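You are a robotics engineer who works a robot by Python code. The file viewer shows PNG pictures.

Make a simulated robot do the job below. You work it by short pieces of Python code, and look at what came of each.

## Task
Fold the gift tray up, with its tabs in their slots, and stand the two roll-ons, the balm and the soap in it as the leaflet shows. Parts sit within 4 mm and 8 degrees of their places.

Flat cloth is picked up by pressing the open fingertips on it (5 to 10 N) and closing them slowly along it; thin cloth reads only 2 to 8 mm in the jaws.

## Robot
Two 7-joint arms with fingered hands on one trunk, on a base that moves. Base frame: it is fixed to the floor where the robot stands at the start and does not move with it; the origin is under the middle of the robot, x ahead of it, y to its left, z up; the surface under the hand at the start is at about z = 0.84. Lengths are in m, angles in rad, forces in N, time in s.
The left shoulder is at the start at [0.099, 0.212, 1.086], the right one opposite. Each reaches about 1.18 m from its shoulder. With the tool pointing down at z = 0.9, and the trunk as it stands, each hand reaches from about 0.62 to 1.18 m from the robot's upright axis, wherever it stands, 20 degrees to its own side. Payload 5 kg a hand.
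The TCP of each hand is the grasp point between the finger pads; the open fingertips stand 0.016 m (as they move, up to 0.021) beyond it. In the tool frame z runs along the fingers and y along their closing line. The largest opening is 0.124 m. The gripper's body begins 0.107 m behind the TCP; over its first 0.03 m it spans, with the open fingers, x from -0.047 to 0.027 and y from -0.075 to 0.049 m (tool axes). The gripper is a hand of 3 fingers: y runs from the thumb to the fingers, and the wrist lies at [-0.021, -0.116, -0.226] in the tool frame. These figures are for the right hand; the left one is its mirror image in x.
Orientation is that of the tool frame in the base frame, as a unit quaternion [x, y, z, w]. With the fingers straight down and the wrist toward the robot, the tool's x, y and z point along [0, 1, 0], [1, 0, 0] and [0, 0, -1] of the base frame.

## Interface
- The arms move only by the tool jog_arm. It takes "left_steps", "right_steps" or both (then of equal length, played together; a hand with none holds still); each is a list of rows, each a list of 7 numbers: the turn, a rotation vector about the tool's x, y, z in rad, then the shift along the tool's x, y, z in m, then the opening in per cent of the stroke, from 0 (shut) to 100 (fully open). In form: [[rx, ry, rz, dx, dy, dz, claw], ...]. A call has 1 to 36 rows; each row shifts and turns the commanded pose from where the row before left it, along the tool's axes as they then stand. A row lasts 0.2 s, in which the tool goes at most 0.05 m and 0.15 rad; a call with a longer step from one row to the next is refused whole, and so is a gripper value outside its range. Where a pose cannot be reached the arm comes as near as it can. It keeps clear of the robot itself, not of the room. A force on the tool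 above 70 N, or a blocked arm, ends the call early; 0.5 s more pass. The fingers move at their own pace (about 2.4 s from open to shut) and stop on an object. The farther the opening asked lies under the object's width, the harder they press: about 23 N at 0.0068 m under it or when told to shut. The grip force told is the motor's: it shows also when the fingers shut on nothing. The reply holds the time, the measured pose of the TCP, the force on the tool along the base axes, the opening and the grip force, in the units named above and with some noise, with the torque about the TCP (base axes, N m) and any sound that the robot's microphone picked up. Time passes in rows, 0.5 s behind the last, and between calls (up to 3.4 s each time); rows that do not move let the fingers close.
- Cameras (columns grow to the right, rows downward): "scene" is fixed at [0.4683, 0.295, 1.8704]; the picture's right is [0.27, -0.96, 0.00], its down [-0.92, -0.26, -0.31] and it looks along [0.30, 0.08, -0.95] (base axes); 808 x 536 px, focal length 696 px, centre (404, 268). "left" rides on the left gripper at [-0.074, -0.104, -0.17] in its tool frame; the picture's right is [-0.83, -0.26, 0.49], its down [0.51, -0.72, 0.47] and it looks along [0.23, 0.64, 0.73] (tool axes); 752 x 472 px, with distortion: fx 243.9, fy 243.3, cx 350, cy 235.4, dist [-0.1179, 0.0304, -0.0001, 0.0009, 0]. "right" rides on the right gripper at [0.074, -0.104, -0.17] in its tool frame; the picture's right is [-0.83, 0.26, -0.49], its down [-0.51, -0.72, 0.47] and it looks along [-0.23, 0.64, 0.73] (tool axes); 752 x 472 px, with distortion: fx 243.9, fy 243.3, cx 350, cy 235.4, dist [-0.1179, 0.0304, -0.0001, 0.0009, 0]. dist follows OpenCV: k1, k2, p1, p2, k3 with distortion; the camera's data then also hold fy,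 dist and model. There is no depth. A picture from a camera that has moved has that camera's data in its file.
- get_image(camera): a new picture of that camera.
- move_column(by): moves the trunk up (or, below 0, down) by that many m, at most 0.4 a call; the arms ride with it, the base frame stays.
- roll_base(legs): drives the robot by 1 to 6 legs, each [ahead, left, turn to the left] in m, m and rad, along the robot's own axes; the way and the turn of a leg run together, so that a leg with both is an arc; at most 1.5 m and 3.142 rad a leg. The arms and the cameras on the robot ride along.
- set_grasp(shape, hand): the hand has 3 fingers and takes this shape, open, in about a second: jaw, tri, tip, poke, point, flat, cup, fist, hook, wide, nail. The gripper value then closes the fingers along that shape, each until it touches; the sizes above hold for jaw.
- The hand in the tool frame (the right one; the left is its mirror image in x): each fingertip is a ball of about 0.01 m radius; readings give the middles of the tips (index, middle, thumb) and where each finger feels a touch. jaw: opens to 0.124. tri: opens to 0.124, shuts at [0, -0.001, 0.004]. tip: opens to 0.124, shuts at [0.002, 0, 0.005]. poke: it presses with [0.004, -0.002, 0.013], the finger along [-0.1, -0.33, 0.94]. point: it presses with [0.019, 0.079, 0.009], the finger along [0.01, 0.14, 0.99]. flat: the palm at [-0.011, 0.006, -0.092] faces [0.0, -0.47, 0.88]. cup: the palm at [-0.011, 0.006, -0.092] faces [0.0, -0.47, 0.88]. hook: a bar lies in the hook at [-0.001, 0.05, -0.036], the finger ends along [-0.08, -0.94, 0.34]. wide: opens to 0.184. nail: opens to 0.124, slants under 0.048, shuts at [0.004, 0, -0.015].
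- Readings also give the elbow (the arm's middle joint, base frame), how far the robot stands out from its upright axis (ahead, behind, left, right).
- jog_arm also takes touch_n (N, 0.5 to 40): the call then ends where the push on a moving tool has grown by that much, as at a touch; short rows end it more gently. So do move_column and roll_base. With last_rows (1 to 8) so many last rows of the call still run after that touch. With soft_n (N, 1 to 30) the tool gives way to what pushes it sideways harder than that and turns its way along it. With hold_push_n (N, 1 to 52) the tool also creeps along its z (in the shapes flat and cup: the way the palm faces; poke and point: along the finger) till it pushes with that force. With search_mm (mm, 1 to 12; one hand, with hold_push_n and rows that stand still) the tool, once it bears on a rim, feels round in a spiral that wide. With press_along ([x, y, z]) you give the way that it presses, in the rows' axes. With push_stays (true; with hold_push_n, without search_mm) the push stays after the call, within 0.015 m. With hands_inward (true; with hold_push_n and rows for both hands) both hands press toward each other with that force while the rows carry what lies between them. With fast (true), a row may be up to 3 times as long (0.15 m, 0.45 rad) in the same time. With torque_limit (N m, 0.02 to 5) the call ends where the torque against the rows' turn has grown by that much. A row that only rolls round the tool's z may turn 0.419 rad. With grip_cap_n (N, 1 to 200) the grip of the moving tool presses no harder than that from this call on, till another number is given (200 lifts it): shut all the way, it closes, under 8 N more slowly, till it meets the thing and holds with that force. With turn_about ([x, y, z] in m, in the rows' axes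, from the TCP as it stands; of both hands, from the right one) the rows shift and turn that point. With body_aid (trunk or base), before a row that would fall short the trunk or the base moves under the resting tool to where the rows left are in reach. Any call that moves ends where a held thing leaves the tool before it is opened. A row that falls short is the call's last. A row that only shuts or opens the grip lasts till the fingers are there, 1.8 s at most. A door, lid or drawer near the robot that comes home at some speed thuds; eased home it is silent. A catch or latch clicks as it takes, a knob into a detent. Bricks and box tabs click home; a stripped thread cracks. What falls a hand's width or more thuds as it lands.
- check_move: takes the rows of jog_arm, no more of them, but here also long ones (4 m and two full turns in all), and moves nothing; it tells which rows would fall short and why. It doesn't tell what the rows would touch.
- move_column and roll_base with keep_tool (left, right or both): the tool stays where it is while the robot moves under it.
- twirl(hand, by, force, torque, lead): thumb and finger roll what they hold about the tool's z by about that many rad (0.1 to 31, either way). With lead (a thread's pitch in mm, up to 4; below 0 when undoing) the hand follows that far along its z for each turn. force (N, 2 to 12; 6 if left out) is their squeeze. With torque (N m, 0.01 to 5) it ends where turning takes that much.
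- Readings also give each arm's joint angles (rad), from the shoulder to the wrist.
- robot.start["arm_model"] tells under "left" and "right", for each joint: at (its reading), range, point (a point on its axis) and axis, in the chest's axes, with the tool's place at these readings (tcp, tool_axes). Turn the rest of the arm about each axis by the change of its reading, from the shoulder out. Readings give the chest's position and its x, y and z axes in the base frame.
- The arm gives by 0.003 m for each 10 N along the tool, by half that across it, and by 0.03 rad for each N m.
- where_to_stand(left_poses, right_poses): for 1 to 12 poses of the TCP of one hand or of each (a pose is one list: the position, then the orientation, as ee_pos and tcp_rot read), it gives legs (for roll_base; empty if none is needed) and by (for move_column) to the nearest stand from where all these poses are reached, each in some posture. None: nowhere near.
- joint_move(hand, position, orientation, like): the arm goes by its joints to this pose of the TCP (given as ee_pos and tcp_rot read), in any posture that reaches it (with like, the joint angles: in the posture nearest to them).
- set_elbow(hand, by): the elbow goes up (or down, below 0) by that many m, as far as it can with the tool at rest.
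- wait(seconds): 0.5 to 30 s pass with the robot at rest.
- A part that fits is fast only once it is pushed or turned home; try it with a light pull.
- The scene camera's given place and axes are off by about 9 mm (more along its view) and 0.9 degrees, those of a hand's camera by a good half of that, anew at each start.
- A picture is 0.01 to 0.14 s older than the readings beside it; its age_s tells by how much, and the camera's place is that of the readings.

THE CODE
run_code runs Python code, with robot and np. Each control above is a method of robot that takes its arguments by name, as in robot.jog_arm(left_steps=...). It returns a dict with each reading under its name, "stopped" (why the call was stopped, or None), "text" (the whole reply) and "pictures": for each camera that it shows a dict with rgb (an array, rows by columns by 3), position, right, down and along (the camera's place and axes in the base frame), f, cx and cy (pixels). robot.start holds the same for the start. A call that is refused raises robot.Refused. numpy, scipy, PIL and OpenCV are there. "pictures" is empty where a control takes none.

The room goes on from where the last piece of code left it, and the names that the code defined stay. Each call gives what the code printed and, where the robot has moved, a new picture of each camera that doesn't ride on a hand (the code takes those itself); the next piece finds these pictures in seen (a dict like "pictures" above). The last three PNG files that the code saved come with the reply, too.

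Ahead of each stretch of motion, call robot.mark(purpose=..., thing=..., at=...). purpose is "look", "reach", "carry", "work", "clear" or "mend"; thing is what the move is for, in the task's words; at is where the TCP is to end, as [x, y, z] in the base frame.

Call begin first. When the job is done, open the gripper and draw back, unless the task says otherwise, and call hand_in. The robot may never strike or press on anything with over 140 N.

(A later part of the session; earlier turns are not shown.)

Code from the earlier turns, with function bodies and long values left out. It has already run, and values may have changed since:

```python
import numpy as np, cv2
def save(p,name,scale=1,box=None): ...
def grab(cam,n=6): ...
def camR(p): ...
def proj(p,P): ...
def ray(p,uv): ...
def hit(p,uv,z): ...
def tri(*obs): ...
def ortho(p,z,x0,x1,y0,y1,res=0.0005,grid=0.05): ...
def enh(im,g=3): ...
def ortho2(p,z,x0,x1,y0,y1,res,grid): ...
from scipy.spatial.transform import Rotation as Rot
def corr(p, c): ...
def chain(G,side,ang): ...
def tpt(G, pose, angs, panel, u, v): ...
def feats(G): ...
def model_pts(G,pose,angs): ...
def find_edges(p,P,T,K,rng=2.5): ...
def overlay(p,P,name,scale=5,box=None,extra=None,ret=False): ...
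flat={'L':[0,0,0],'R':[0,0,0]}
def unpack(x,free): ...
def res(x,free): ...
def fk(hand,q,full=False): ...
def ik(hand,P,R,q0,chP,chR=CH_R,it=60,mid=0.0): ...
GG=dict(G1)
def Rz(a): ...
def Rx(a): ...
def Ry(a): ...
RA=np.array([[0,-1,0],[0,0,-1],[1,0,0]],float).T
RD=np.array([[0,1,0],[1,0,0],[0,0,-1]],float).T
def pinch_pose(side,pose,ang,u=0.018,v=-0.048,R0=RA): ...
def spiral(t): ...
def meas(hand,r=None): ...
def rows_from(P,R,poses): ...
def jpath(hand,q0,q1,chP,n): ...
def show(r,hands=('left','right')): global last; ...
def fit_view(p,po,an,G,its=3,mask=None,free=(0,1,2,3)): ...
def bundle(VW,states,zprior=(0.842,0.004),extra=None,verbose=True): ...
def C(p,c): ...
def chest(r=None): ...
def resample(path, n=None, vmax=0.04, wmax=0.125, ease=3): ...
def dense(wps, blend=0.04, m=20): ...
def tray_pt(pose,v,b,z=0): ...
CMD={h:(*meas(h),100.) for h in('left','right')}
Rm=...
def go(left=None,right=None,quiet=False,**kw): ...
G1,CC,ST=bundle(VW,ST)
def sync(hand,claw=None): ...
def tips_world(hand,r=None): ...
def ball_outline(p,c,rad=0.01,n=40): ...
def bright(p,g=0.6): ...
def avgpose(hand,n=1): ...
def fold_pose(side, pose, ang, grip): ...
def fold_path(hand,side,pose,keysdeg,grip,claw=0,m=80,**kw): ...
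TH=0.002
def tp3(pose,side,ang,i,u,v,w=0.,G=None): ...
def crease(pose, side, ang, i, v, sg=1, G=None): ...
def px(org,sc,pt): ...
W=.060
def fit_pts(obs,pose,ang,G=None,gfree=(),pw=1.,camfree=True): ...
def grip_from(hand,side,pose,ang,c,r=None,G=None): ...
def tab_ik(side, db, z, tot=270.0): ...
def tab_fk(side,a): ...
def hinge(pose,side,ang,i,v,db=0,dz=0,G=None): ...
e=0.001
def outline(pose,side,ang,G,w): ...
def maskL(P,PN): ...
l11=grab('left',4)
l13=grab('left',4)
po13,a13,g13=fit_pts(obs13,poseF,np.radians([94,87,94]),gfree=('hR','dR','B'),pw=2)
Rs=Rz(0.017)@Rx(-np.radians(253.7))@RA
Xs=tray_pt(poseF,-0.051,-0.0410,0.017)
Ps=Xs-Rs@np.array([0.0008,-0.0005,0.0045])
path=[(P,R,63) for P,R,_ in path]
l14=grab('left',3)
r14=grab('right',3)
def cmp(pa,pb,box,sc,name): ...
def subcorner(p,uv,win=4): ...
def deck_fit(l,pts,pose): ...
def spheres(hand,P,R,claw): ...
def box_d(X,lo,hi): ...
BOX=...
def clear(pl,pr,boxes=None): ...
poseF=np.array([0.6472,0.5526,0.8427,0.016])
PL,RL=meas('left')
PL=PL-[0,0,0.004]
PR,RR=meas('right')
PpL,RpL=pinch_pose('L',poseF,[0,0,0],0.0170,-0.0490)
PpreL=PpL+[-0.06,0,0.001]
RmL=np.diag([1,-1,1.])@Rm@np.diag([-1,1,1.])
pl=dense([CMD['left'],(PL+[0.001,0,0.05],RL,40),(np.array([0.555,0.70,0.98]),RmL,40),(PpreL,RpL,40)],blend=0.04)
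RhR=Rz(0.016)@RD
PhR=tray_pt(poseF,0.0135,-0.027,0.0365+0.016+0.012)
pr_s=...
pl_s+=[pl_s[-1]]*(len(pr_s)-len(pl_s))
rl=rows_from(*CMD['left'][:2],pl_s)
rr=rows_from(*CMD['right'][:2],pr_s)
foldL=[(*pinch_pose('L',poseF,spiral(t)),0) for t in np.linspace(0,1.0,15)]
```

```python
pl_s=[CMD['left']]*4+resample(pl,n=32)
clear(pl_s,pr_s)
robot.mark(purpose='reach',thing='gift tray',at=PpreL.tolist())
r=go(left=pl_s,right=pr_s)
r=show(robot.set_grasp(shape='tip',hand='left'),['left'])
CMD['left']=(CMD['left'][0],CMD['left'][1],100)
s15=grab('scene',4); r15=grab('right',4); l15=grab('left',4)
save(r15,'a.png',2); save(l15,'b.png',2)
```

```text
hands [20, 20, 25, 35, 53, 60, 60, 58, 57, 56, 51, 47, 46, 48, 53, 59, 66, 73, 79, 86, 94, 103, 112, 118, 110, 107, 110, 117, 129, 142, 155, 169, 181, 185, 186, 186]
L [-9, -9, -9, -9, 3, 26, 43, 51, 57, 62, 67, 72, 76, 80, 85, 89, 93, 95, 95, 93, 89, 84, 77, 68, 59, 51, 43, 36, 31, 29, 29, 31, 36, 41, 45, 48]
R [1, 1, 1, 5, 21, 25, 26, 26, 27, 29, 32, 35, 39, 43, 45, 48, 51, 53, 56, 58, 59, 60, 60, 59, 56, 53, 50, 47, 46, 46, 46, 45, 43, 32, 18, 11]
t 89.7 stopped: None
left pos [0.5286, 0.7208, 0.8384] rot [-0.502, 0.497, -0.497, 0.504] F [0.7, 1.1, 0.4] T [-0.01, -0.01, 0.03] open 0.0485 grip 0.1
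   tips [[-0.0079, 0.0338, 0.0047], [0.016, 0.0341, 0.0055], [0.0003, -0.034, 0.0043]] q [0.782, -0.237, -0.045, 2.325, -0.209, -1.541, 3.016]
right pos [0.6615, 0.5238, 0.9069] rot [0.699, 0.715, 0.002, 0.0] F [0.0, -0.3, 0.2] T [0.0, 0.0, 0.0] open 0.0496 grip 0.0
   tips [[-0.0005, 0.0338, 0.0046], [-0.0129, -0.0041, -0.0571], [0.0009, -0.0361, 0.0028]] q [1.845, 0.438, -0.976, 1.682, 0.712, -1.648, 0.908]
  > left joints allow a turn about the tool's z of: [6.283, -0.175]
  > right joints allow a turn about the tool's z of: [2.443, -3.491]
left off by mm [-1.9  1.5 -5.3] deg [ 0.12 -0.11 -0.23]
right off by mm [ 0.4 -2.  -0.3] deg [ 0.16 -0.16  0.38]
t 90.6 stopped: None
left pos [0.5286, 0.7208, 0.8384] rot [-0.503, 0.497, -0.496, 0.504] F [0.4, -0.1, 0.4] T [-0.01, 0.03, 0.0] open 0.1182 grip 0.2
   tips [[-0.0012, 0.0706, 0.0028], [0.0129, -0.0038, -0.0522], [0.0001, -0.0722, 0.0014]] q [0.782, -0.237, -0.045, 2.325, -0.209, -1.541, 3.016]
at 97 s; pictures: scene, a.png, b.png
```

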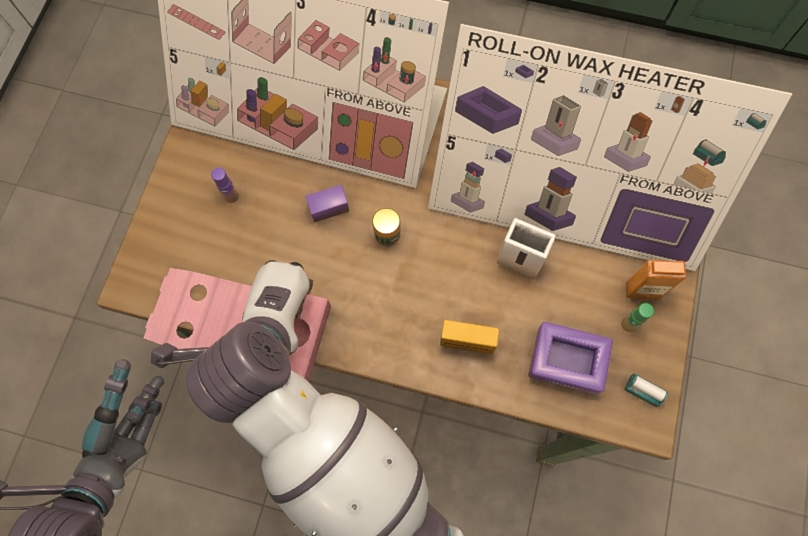

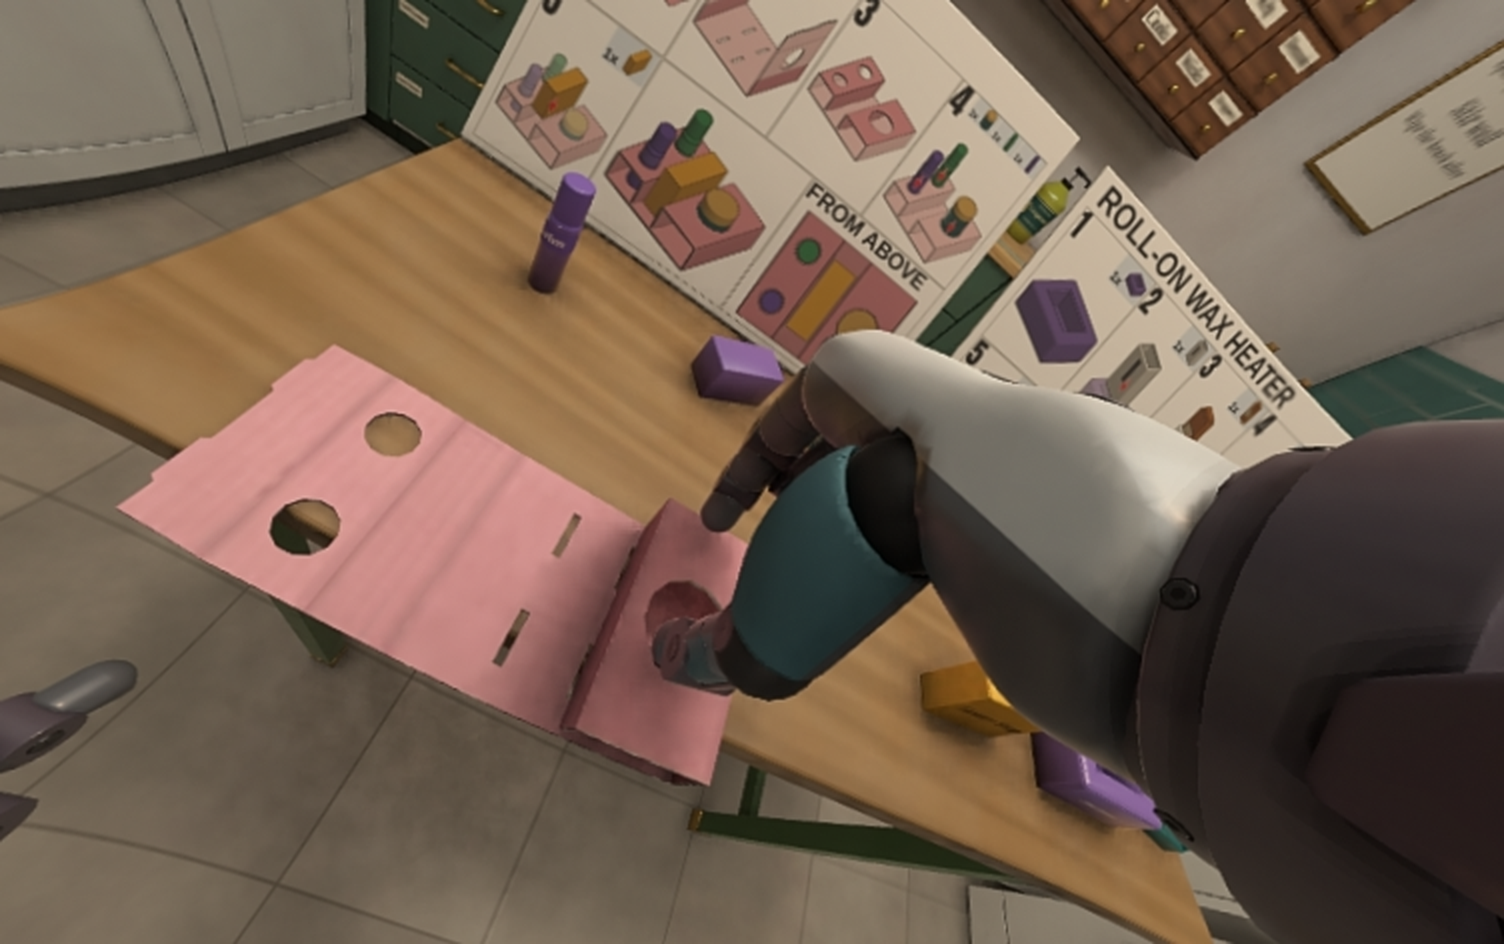

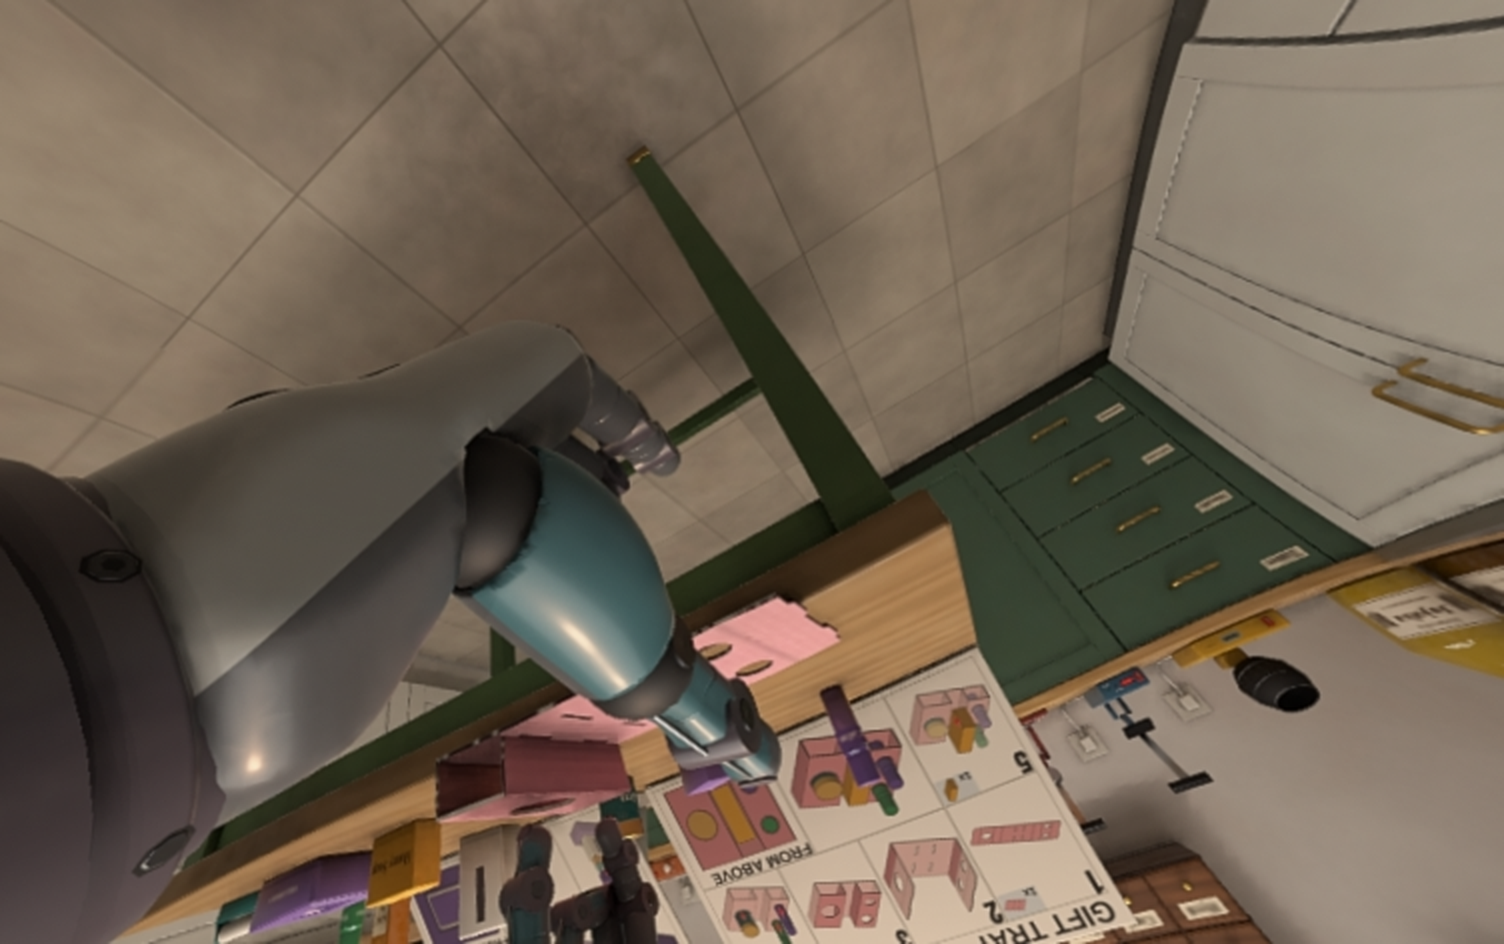

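```python
sync('right'); P,R,_=CMD['right']
robot.mark(purpose='work',thing='gift tray',at=[P[0],P[1],0.895])
path=[(P+[0.0005,0.0005,-dz],R,40) for dz in(0.004,0.007,0.009,0.010)]; path+=[path[-1]]*7
r=go(right=path,hold_push_n=10,push_stays=True)
s16=grab('scene',4); r16=grab('right',5); l16=grab('left',5)
po=poseF.copy(); po[2]=0.8437
def maskL(P,PN): return np.array([(k=='B' and p[1]>0.56) or (k!='B' and k[0]=='L') for p,k in zip(P,PN)])
for p,c in((s16,'scene'),(l16,'left'),(r16,'right')):
    q,ob=fit_view(C(p,c),po,flat,G1,its=3,free=(0,1,3),mask=maskL); print(c,q.round(4),ob[2].sum())
save(bright(r15,0.6),'a.png',8,(240,235,380,400)); save(bright(r16,0.6),'b.png',8,(240,235,380,400)); save(bright(l16,0.5),'c.png',10,(205,340,345,430))
```

```text
t 99.9 stopped: None
right pos [0.6615, 0.5256, 0.8949] rot [0.699, 0.715, 0.005, 0.0] F [1.2, 0.4, 9.6] T [0.07, 0.04, -0.03] open 0.0491 grip 0.1
   tips [[-0.0005, 0.0338, 0.0046], [-0.0129, -0.0041, -0.0571], [0.0001, -0.0346, 0.0036]] q [1.826, 0.438, -0.977, 1.682, 0.696, -1.632, 0.911]
  > left_mean force: [-0.09, 0.03, 0.15]
  > right_mean force: [1.11, 0.5, 10.74]
  > right_touch: [[0.0039, 0.0387, 0.0169], -, [0.005, -0.0402, 0.0167]]
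  > right joints allow a turn about the tool's z of: [2.443, -3.491]
right off by mm [-0.6  1.4 -1.8] deg [ 0.41 -0.4   0.38]
scene [0.6465 0.5513 0.8437 0.016 ] 130
left [ 0.6272  0.5558  0.8437 -0.155 ] 70
right [0.6464 0.5508 0.8437 0.0138] 155
at 109 s; pictures: scene, a.png, b.png, c.png
```

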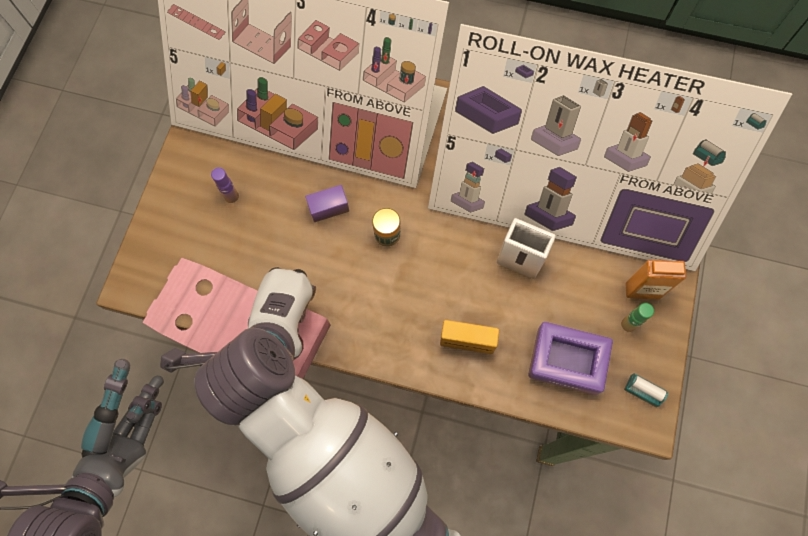

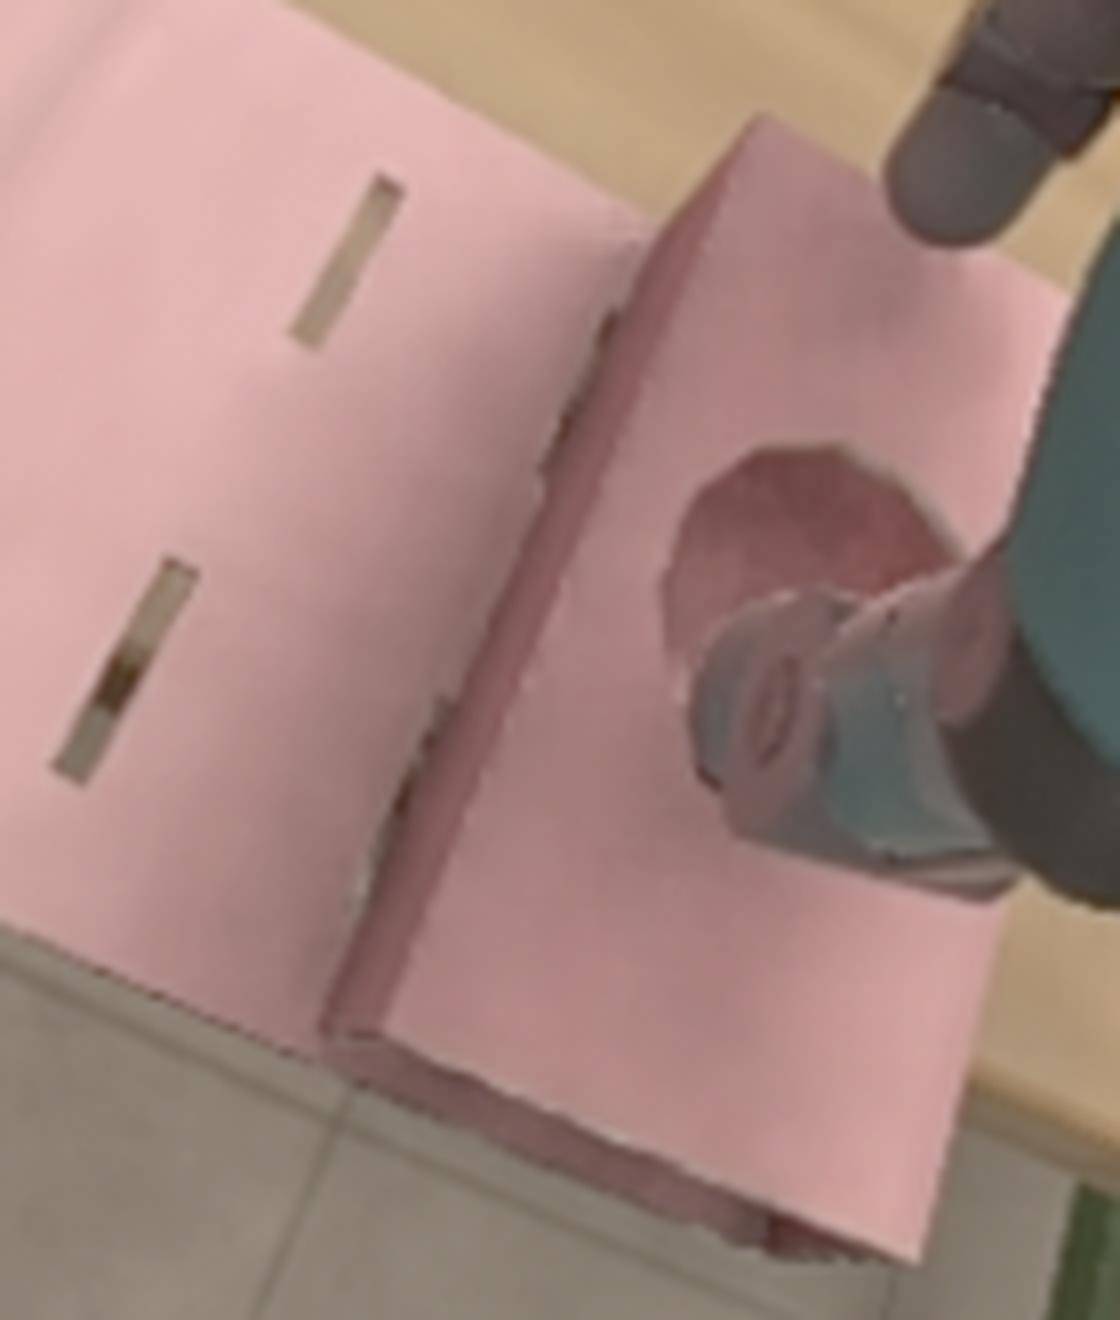

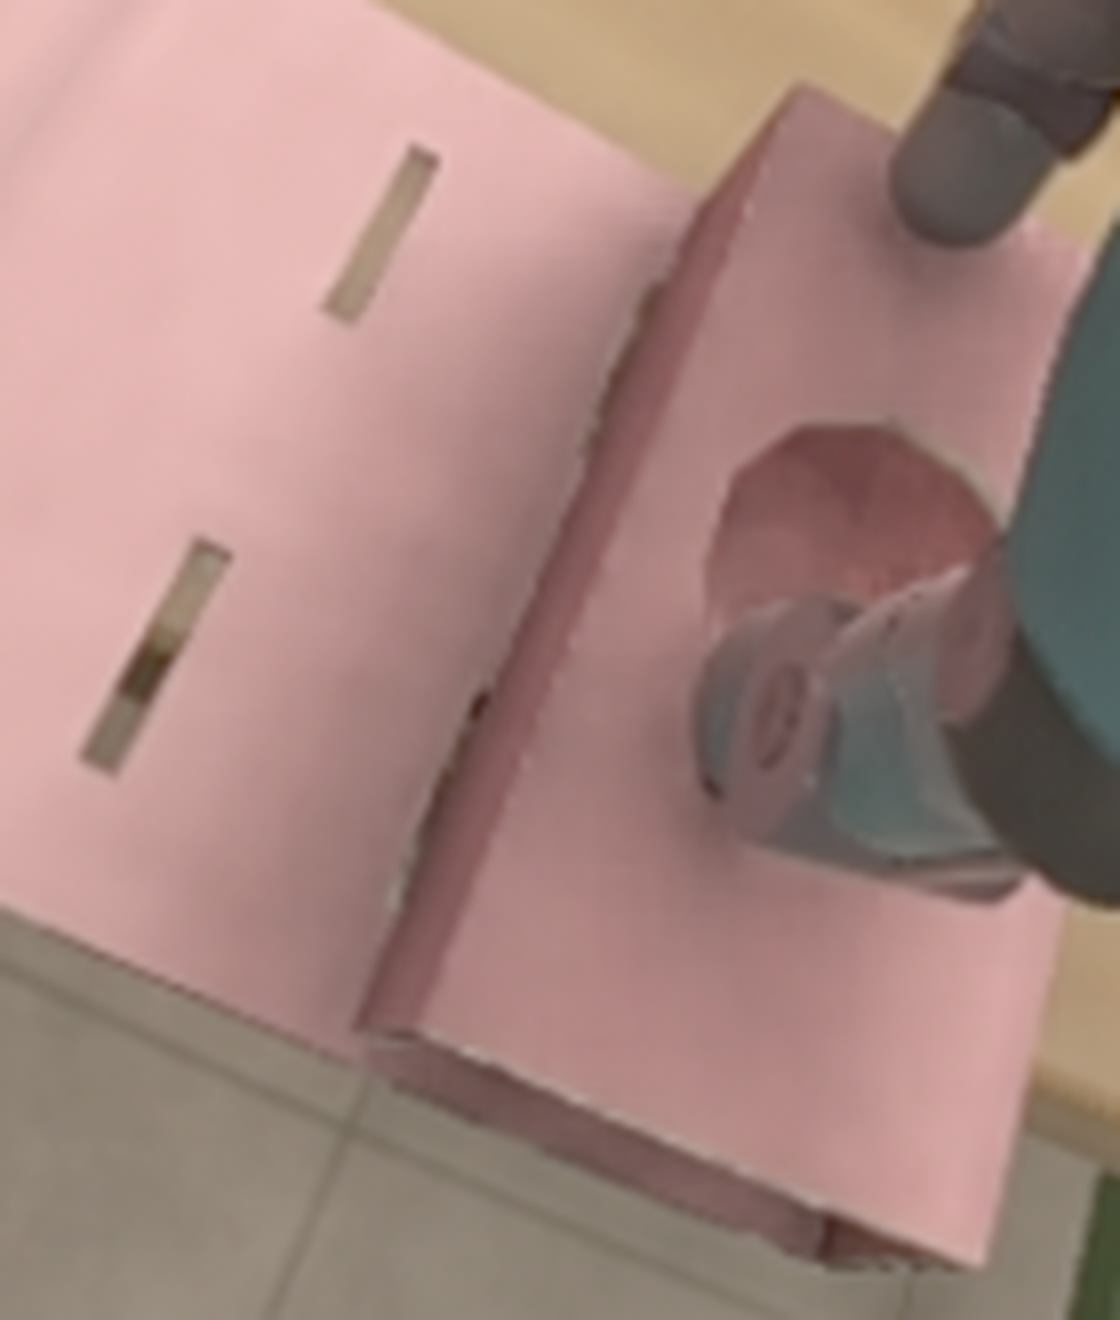

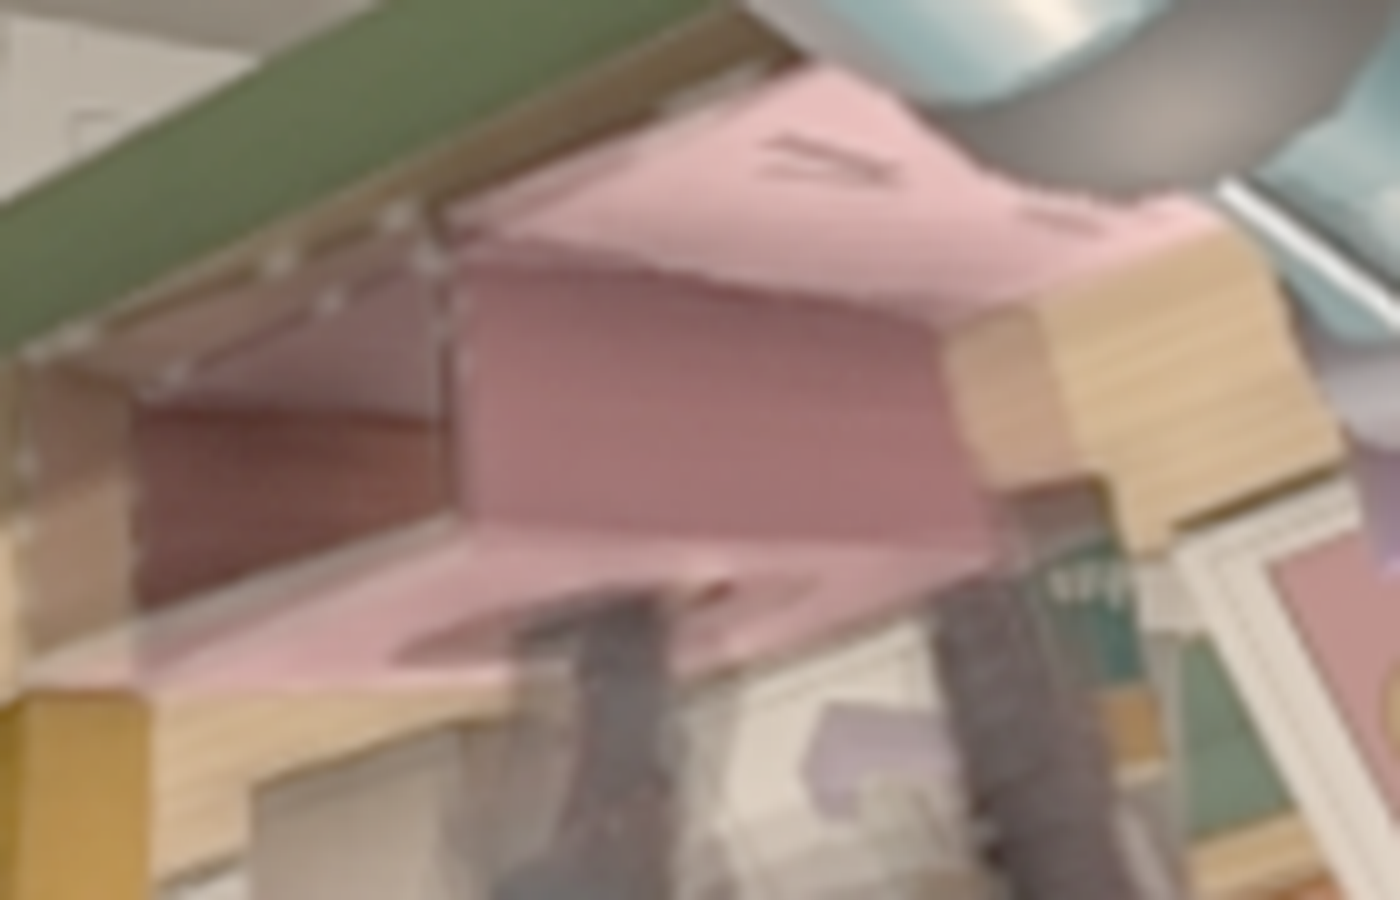

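```python
r=robot.wait(seconds=0.5); last=r; print(r['text'])
s17=grab('scene',1); r17=grab('right',1); l17=grab('left',1)
save(bright(r17,0.6),'a.png',4,(50,150,420,430)); save(bright(l17,0.5),'b.png',6,(195,280,435,450)); save(s17,'c.png',5,(130,240,350,420))
```

```text
t: 112.0
left_ee_pos: [0.531, 0.7199, 0.8384]
left_tcp_rot: [-0.502, 0.498, -0.497, 0.503]
left_force: [-0.1, -0.5, 0.5]
left_mean force: [0.07, -0.09, -0.15]
left_wrist_torque: [0.01, -0.04, 0.01]
left_opening: 0.1168
left_grasp_force: 0.0
left_shape: tip
left_fingertips: [[-0.0002, 0.069, 0.0043], [0.0128, -0.0037, -0.0562], [0.0001, -0.0722, 0.0014]]
left_joint angles: [0.784, -0.237, -0.045, 2.325, -0.209, -1.543, 3.014]
left_elbow: [0.0025, 0.6452, 0.6322]
right_ee_pos: [0.6618, 0.5249, 0.8745]
right_tcp_rot: [0.698, 0.716, 0.002, 0.001]
right_force: [0.4, -0.9, 0.4]
right_mean force: [-0.37, 0.02, -0.24]
right_still pressing with: 10
right_wrist_torque: [-0.01, 0.0, 0.02]
right_opening: 0.0496
right_grasp_force: 0.0
right_shape: tip
right_fingertips: [[0.0001, 0.0348, 0.0047], [-0.0129, -0.0041, -0.0571], [-0.0004, -0.0359, 0.0038]]
right_joint angles: [1.801, 0.443, -0.986, 1.684, 0.679, -1.614, 0.913]
right_elbow: [0.3187, 0.1577, 0.9298]
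trunk travel left (down, up): [-0.275, 0.288]
robot x, y, heading: [-0.1982, 0.547, 0.004]
stands out: [0.925, 0.297, 0.291, 0.482]
chest position: [-0.1168, 0.5469, 1.0979]
chest axes: [[0.8074, 0.0033, -0.59], [-0.004, 1.0, 0.0], [0.59, 0.0024, 0.8074]]
at 114 s; pictures: scene, a.png, b.png, c.png
```

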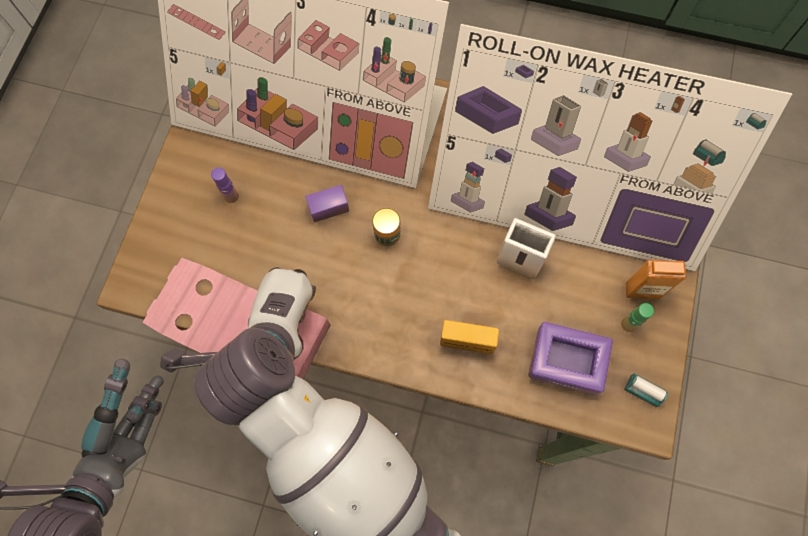

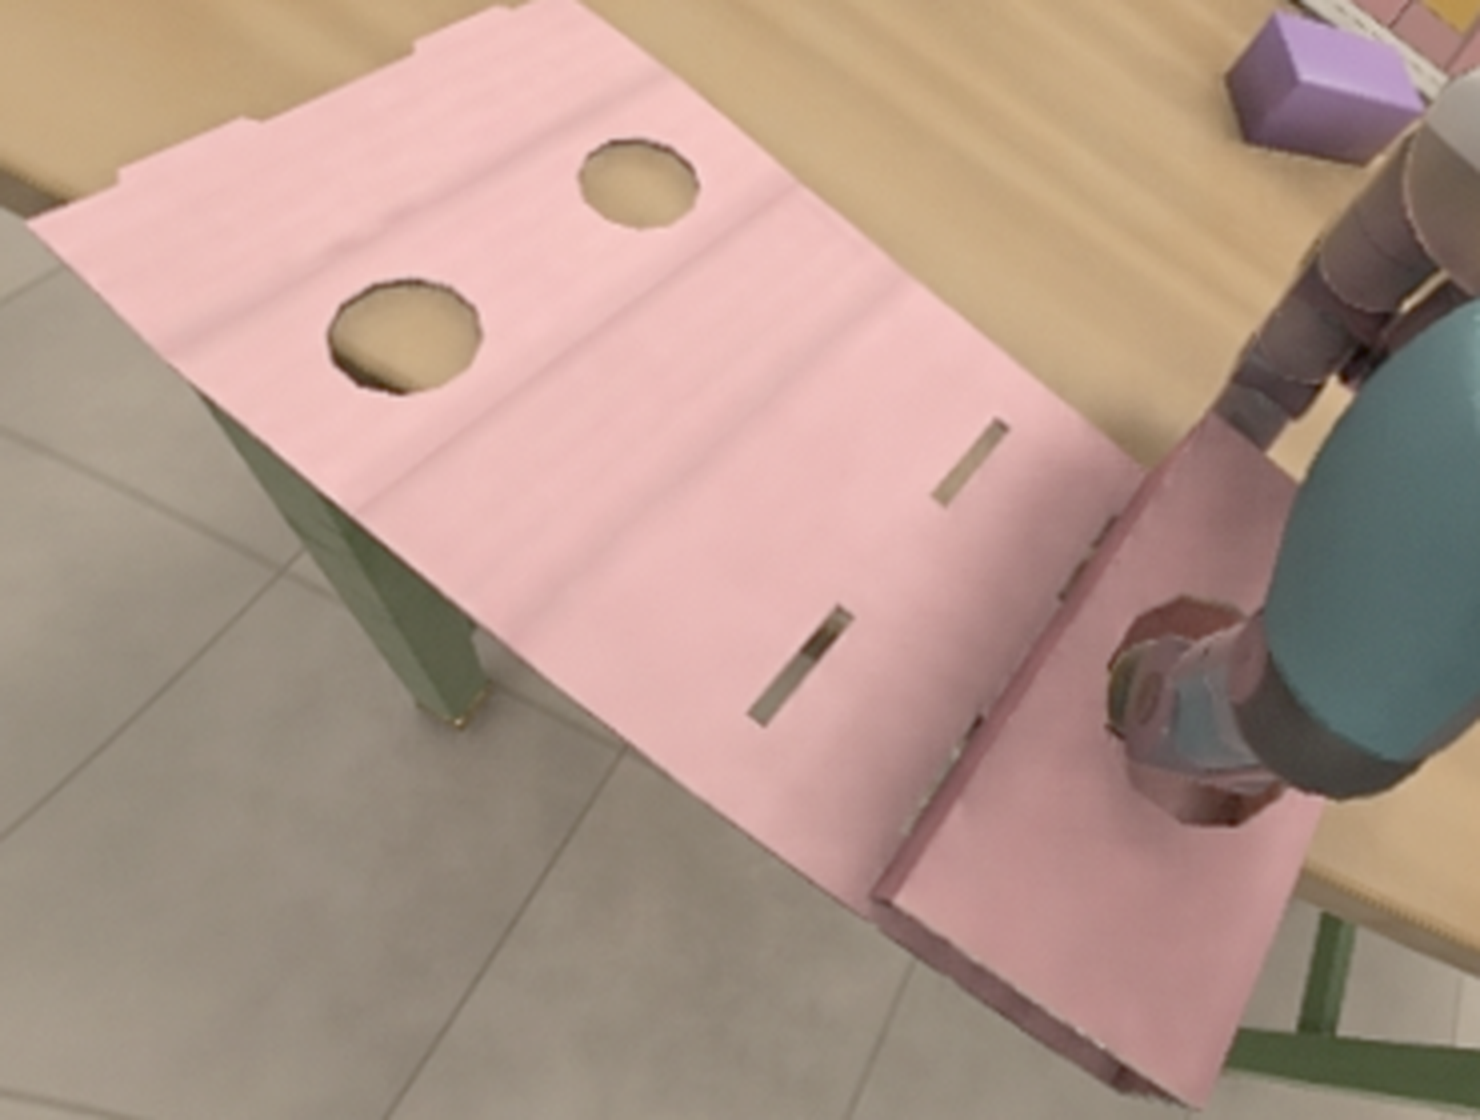

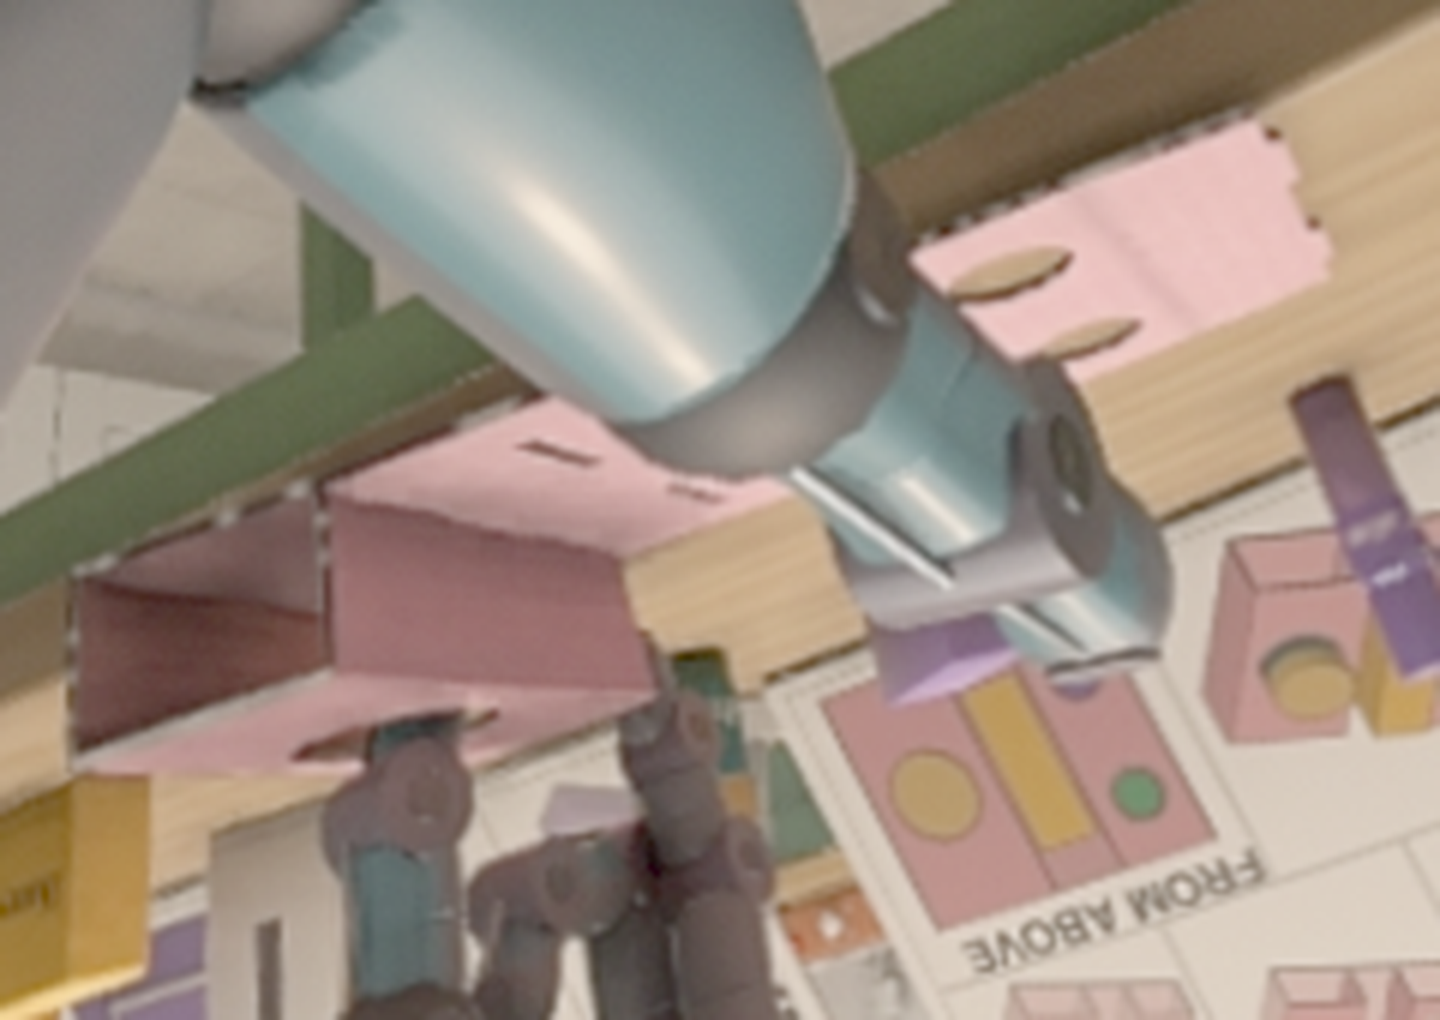

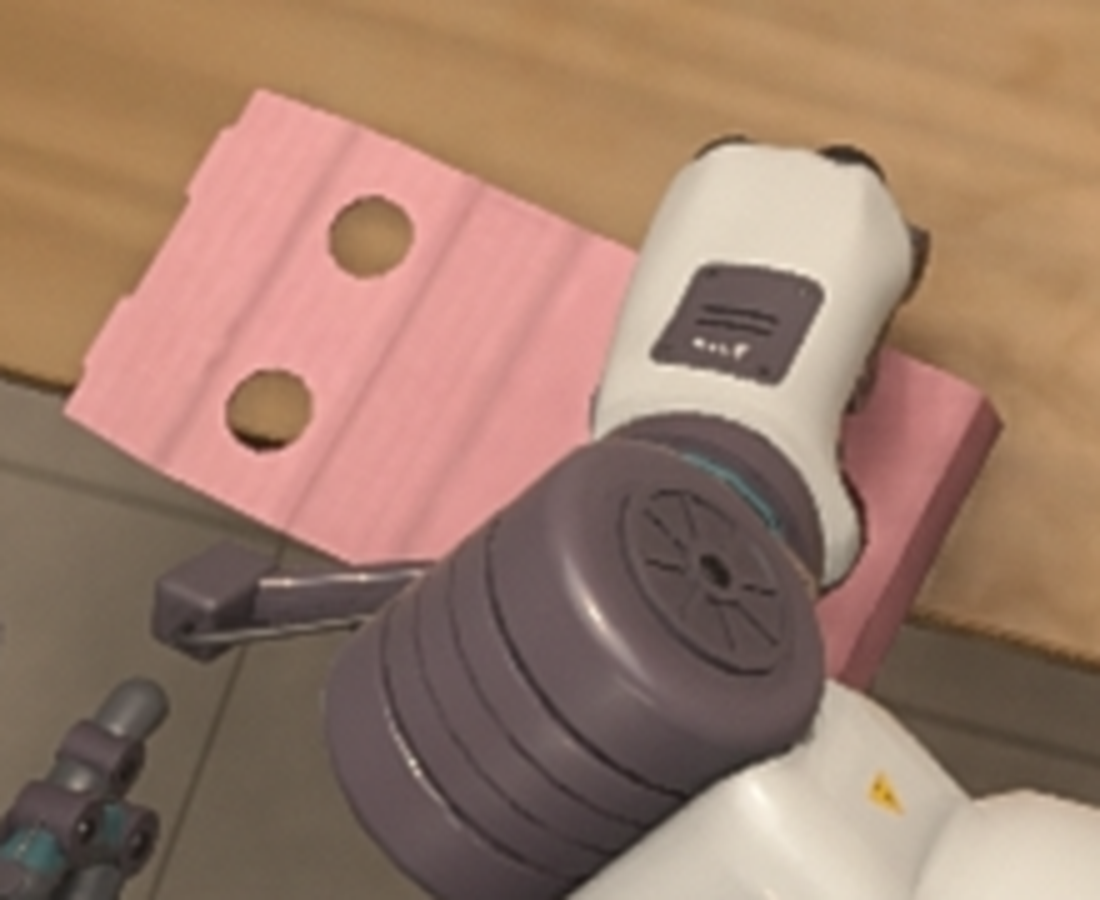

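```python
def fit_left(p,c,po,its=5):
    m=lambda P,PN:np.array([(k=='B' and (Rz(-po[3])@(q-po[:3]))[1]>0.005) or (k!='B' and k[0]=='L') for q,k in zip(P,PN)])
    q,ob=fit_view(C(p,c),po,flat,G1,its=its,free=(0,1,3),mask=m); print(c,q.round(4),ob[2].sum()); return q
po=np.array([0.633,0.553,0.8437,-0.155])
a=fit_left(s17,'scene',po,8); b=fit_left(r17,'right',a); c_=fit_left(l17,'left',a)
an={'L':[0,0,0],'R':np.radians([92,88,92])}
overlay(C(s17,'scene'),model_pts(GG,a,an)[0],'a.png',5,(130,240,350,420))
overlay(bright(C(r17,'right')),model_pts(GG,b-[0,0,0,0],an)[0],'b.png',4,(50,150,420,430))
T=tips_world('right'); print((T-b[:3])@Rz(b[3]))
```

```text
scene [ 0.6326  0.5536  0.8437 -0.1735] 141
right [ 0.6315  0.5532  0.8437 -0.1727] 160
left [ 0.6244  0.5569  0.8437 -0.1719] 85
[[ 0.068784   -0.01568825  0.02624845]
 [ 0.03296285 -0.03622525  0.08786441]
 [-0.00043722 -0.03009711  0.02684654]]
at 114 s; pictures: a.png, b.png
```

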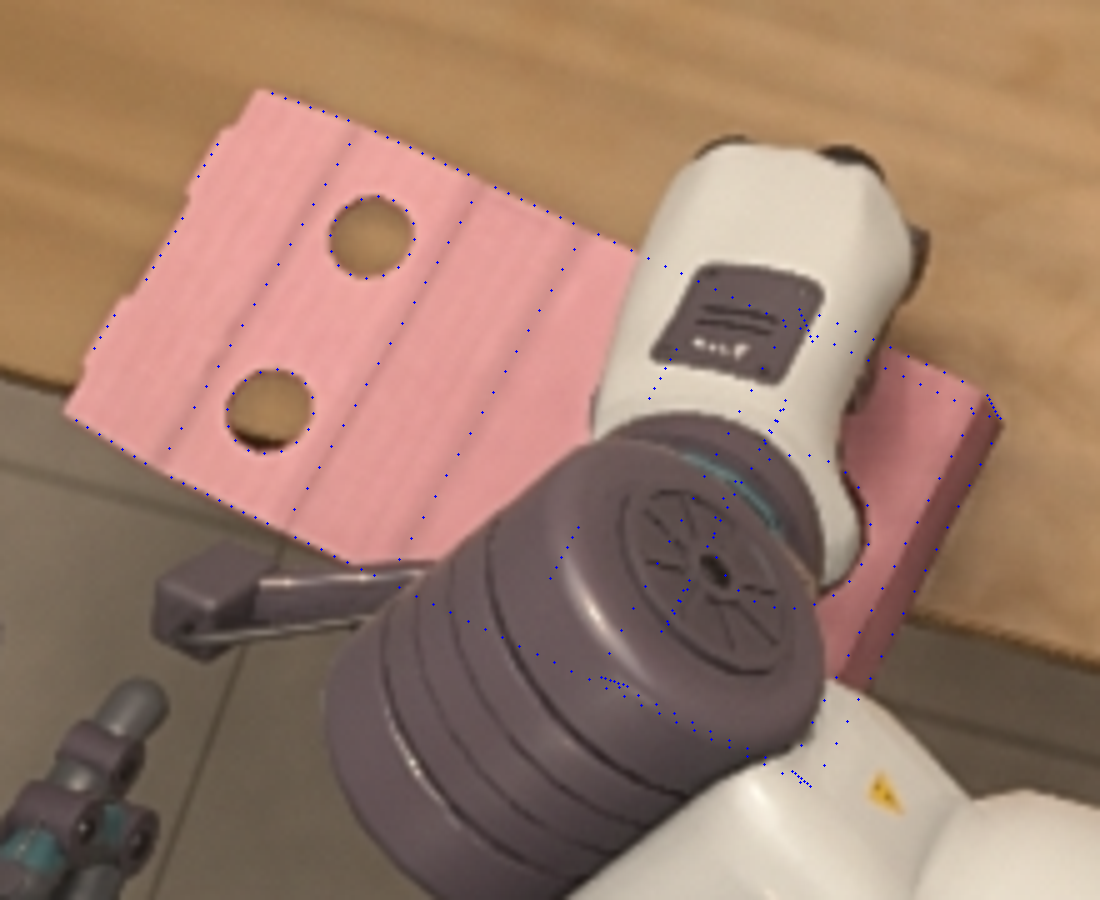

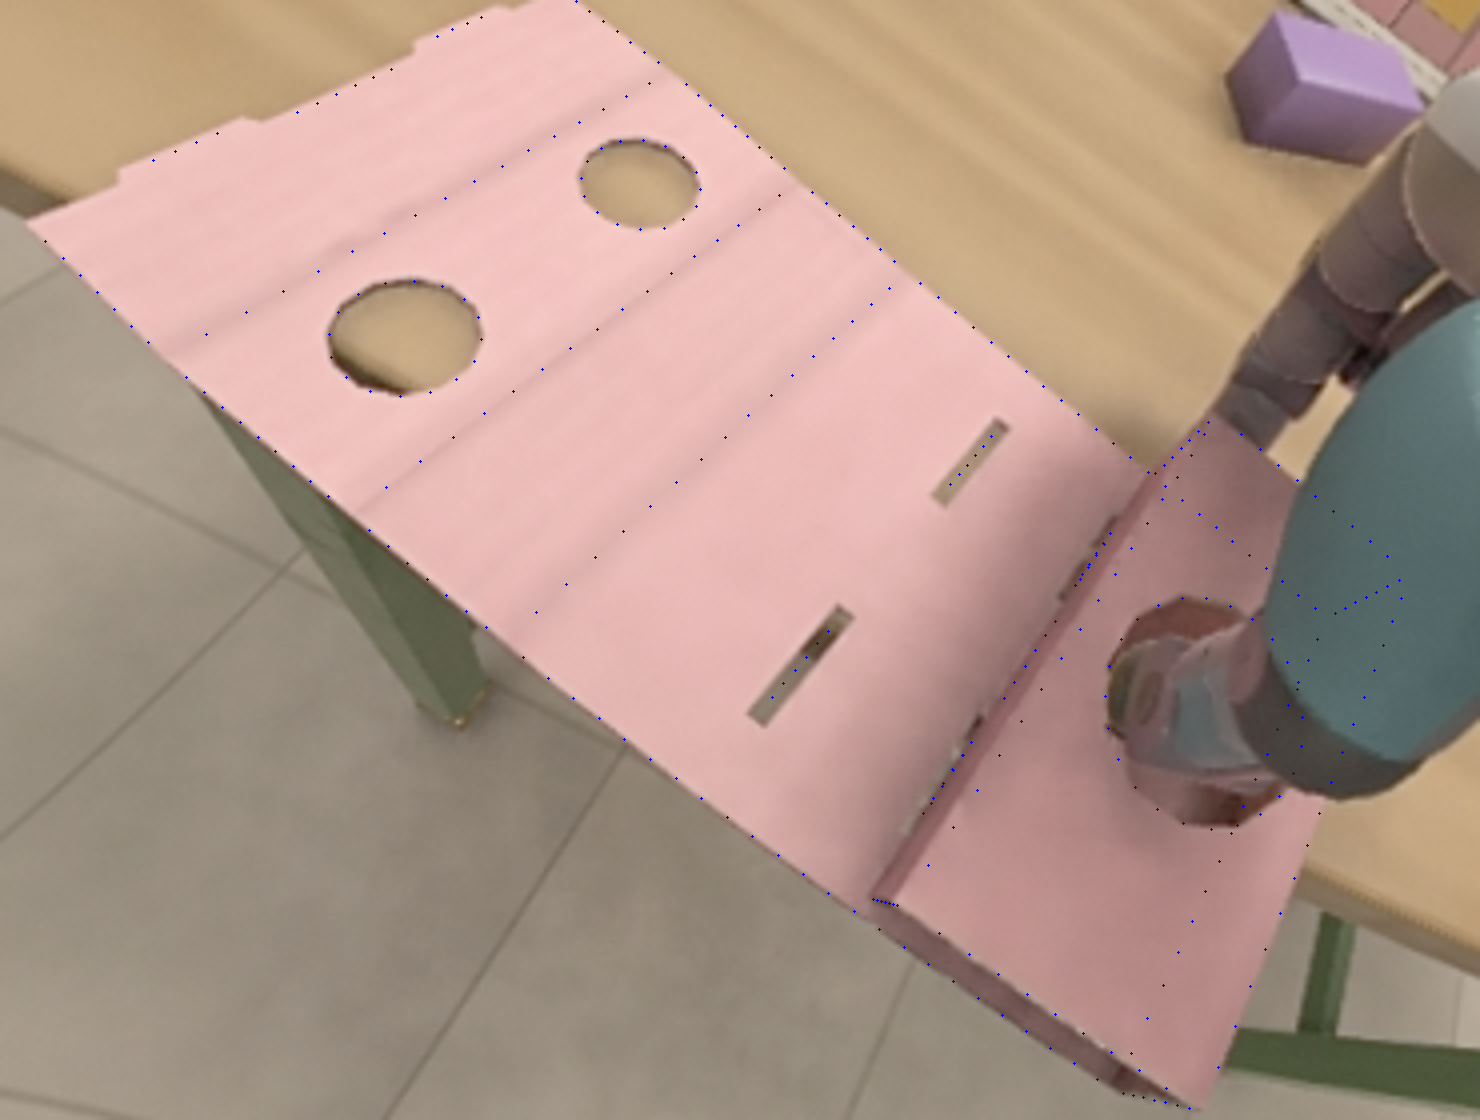

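```python
pose17=np.array([0.632,0.5534,0.8427,-0.173])
P,R=meas('right'); CMD['right']=(P,R,40)
Rg=Rz(pose17[3])@RD; Pg=tray_pt(pose17,0.0415,-0.0400,0.0353-0.0045+0.0045); print(Pg)
robot.mark(purpose='mend',thing='gift tray',at=Pg.tolist())
path=resample(dense([CMD['right'],(P+[0.004,-0.002,0.002],R,40),(Pg,Rg,40)],blend=0.002),n=6,ease=2)
r=go(right=path+[(Pg,Rg,20),(Pg,Rg,20),(Pg,Rg,20)],grip_cap_n=15)
r18=grab('right',1); s18=grab('scene',1)
a=fit_left(s18,'scene',np.array([*pose17[:2],0.8437,pose17[3]])); b=fit_left(r18,'right',a)
save(bright(r18,0.6),'a.png',4,(50,150,420,430))
```

```text
[0.66599499 0.50685335 0.878     ]
t 117.3 stopped: None
right pos [0.6653, 0.5076, 0.8792] rot [0.765, 0.644, 0.001, -0.003] F [-0.2, -0.4, 0.3] T [0.0, -0.01, 0.03] open 0.0174 grip 2.7
   tips [[0.0032, 0.0116, 0.0026], [-0.0119, -0.0057, -0.0696], [0.0019, -0.0149, 0.0022]] q [1.805, 0.428, -0.979, 1.672, 0.614, -1.719, 1.056]
  > left_mean force: [-0.16, 0.12, 0.17]
  > right_mean force: [0.02, -0.22, 0.13]
  > right_touch: [-, -, [0.012, -0.0328, -0.0437]]
  > right joints allow a turn about the tool's z of: [2.269, -3.665]
right off by mm [-0.7  0.7  1.2] deg [0.34 0.13 0.1 ]
scene [ 0.6443  0.5507  0.8437 -0.0988] 18
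right [ 0.6456  0.5481  0.8437 -0.0918] 8
at 119 s; pictures: scene, a.png
```

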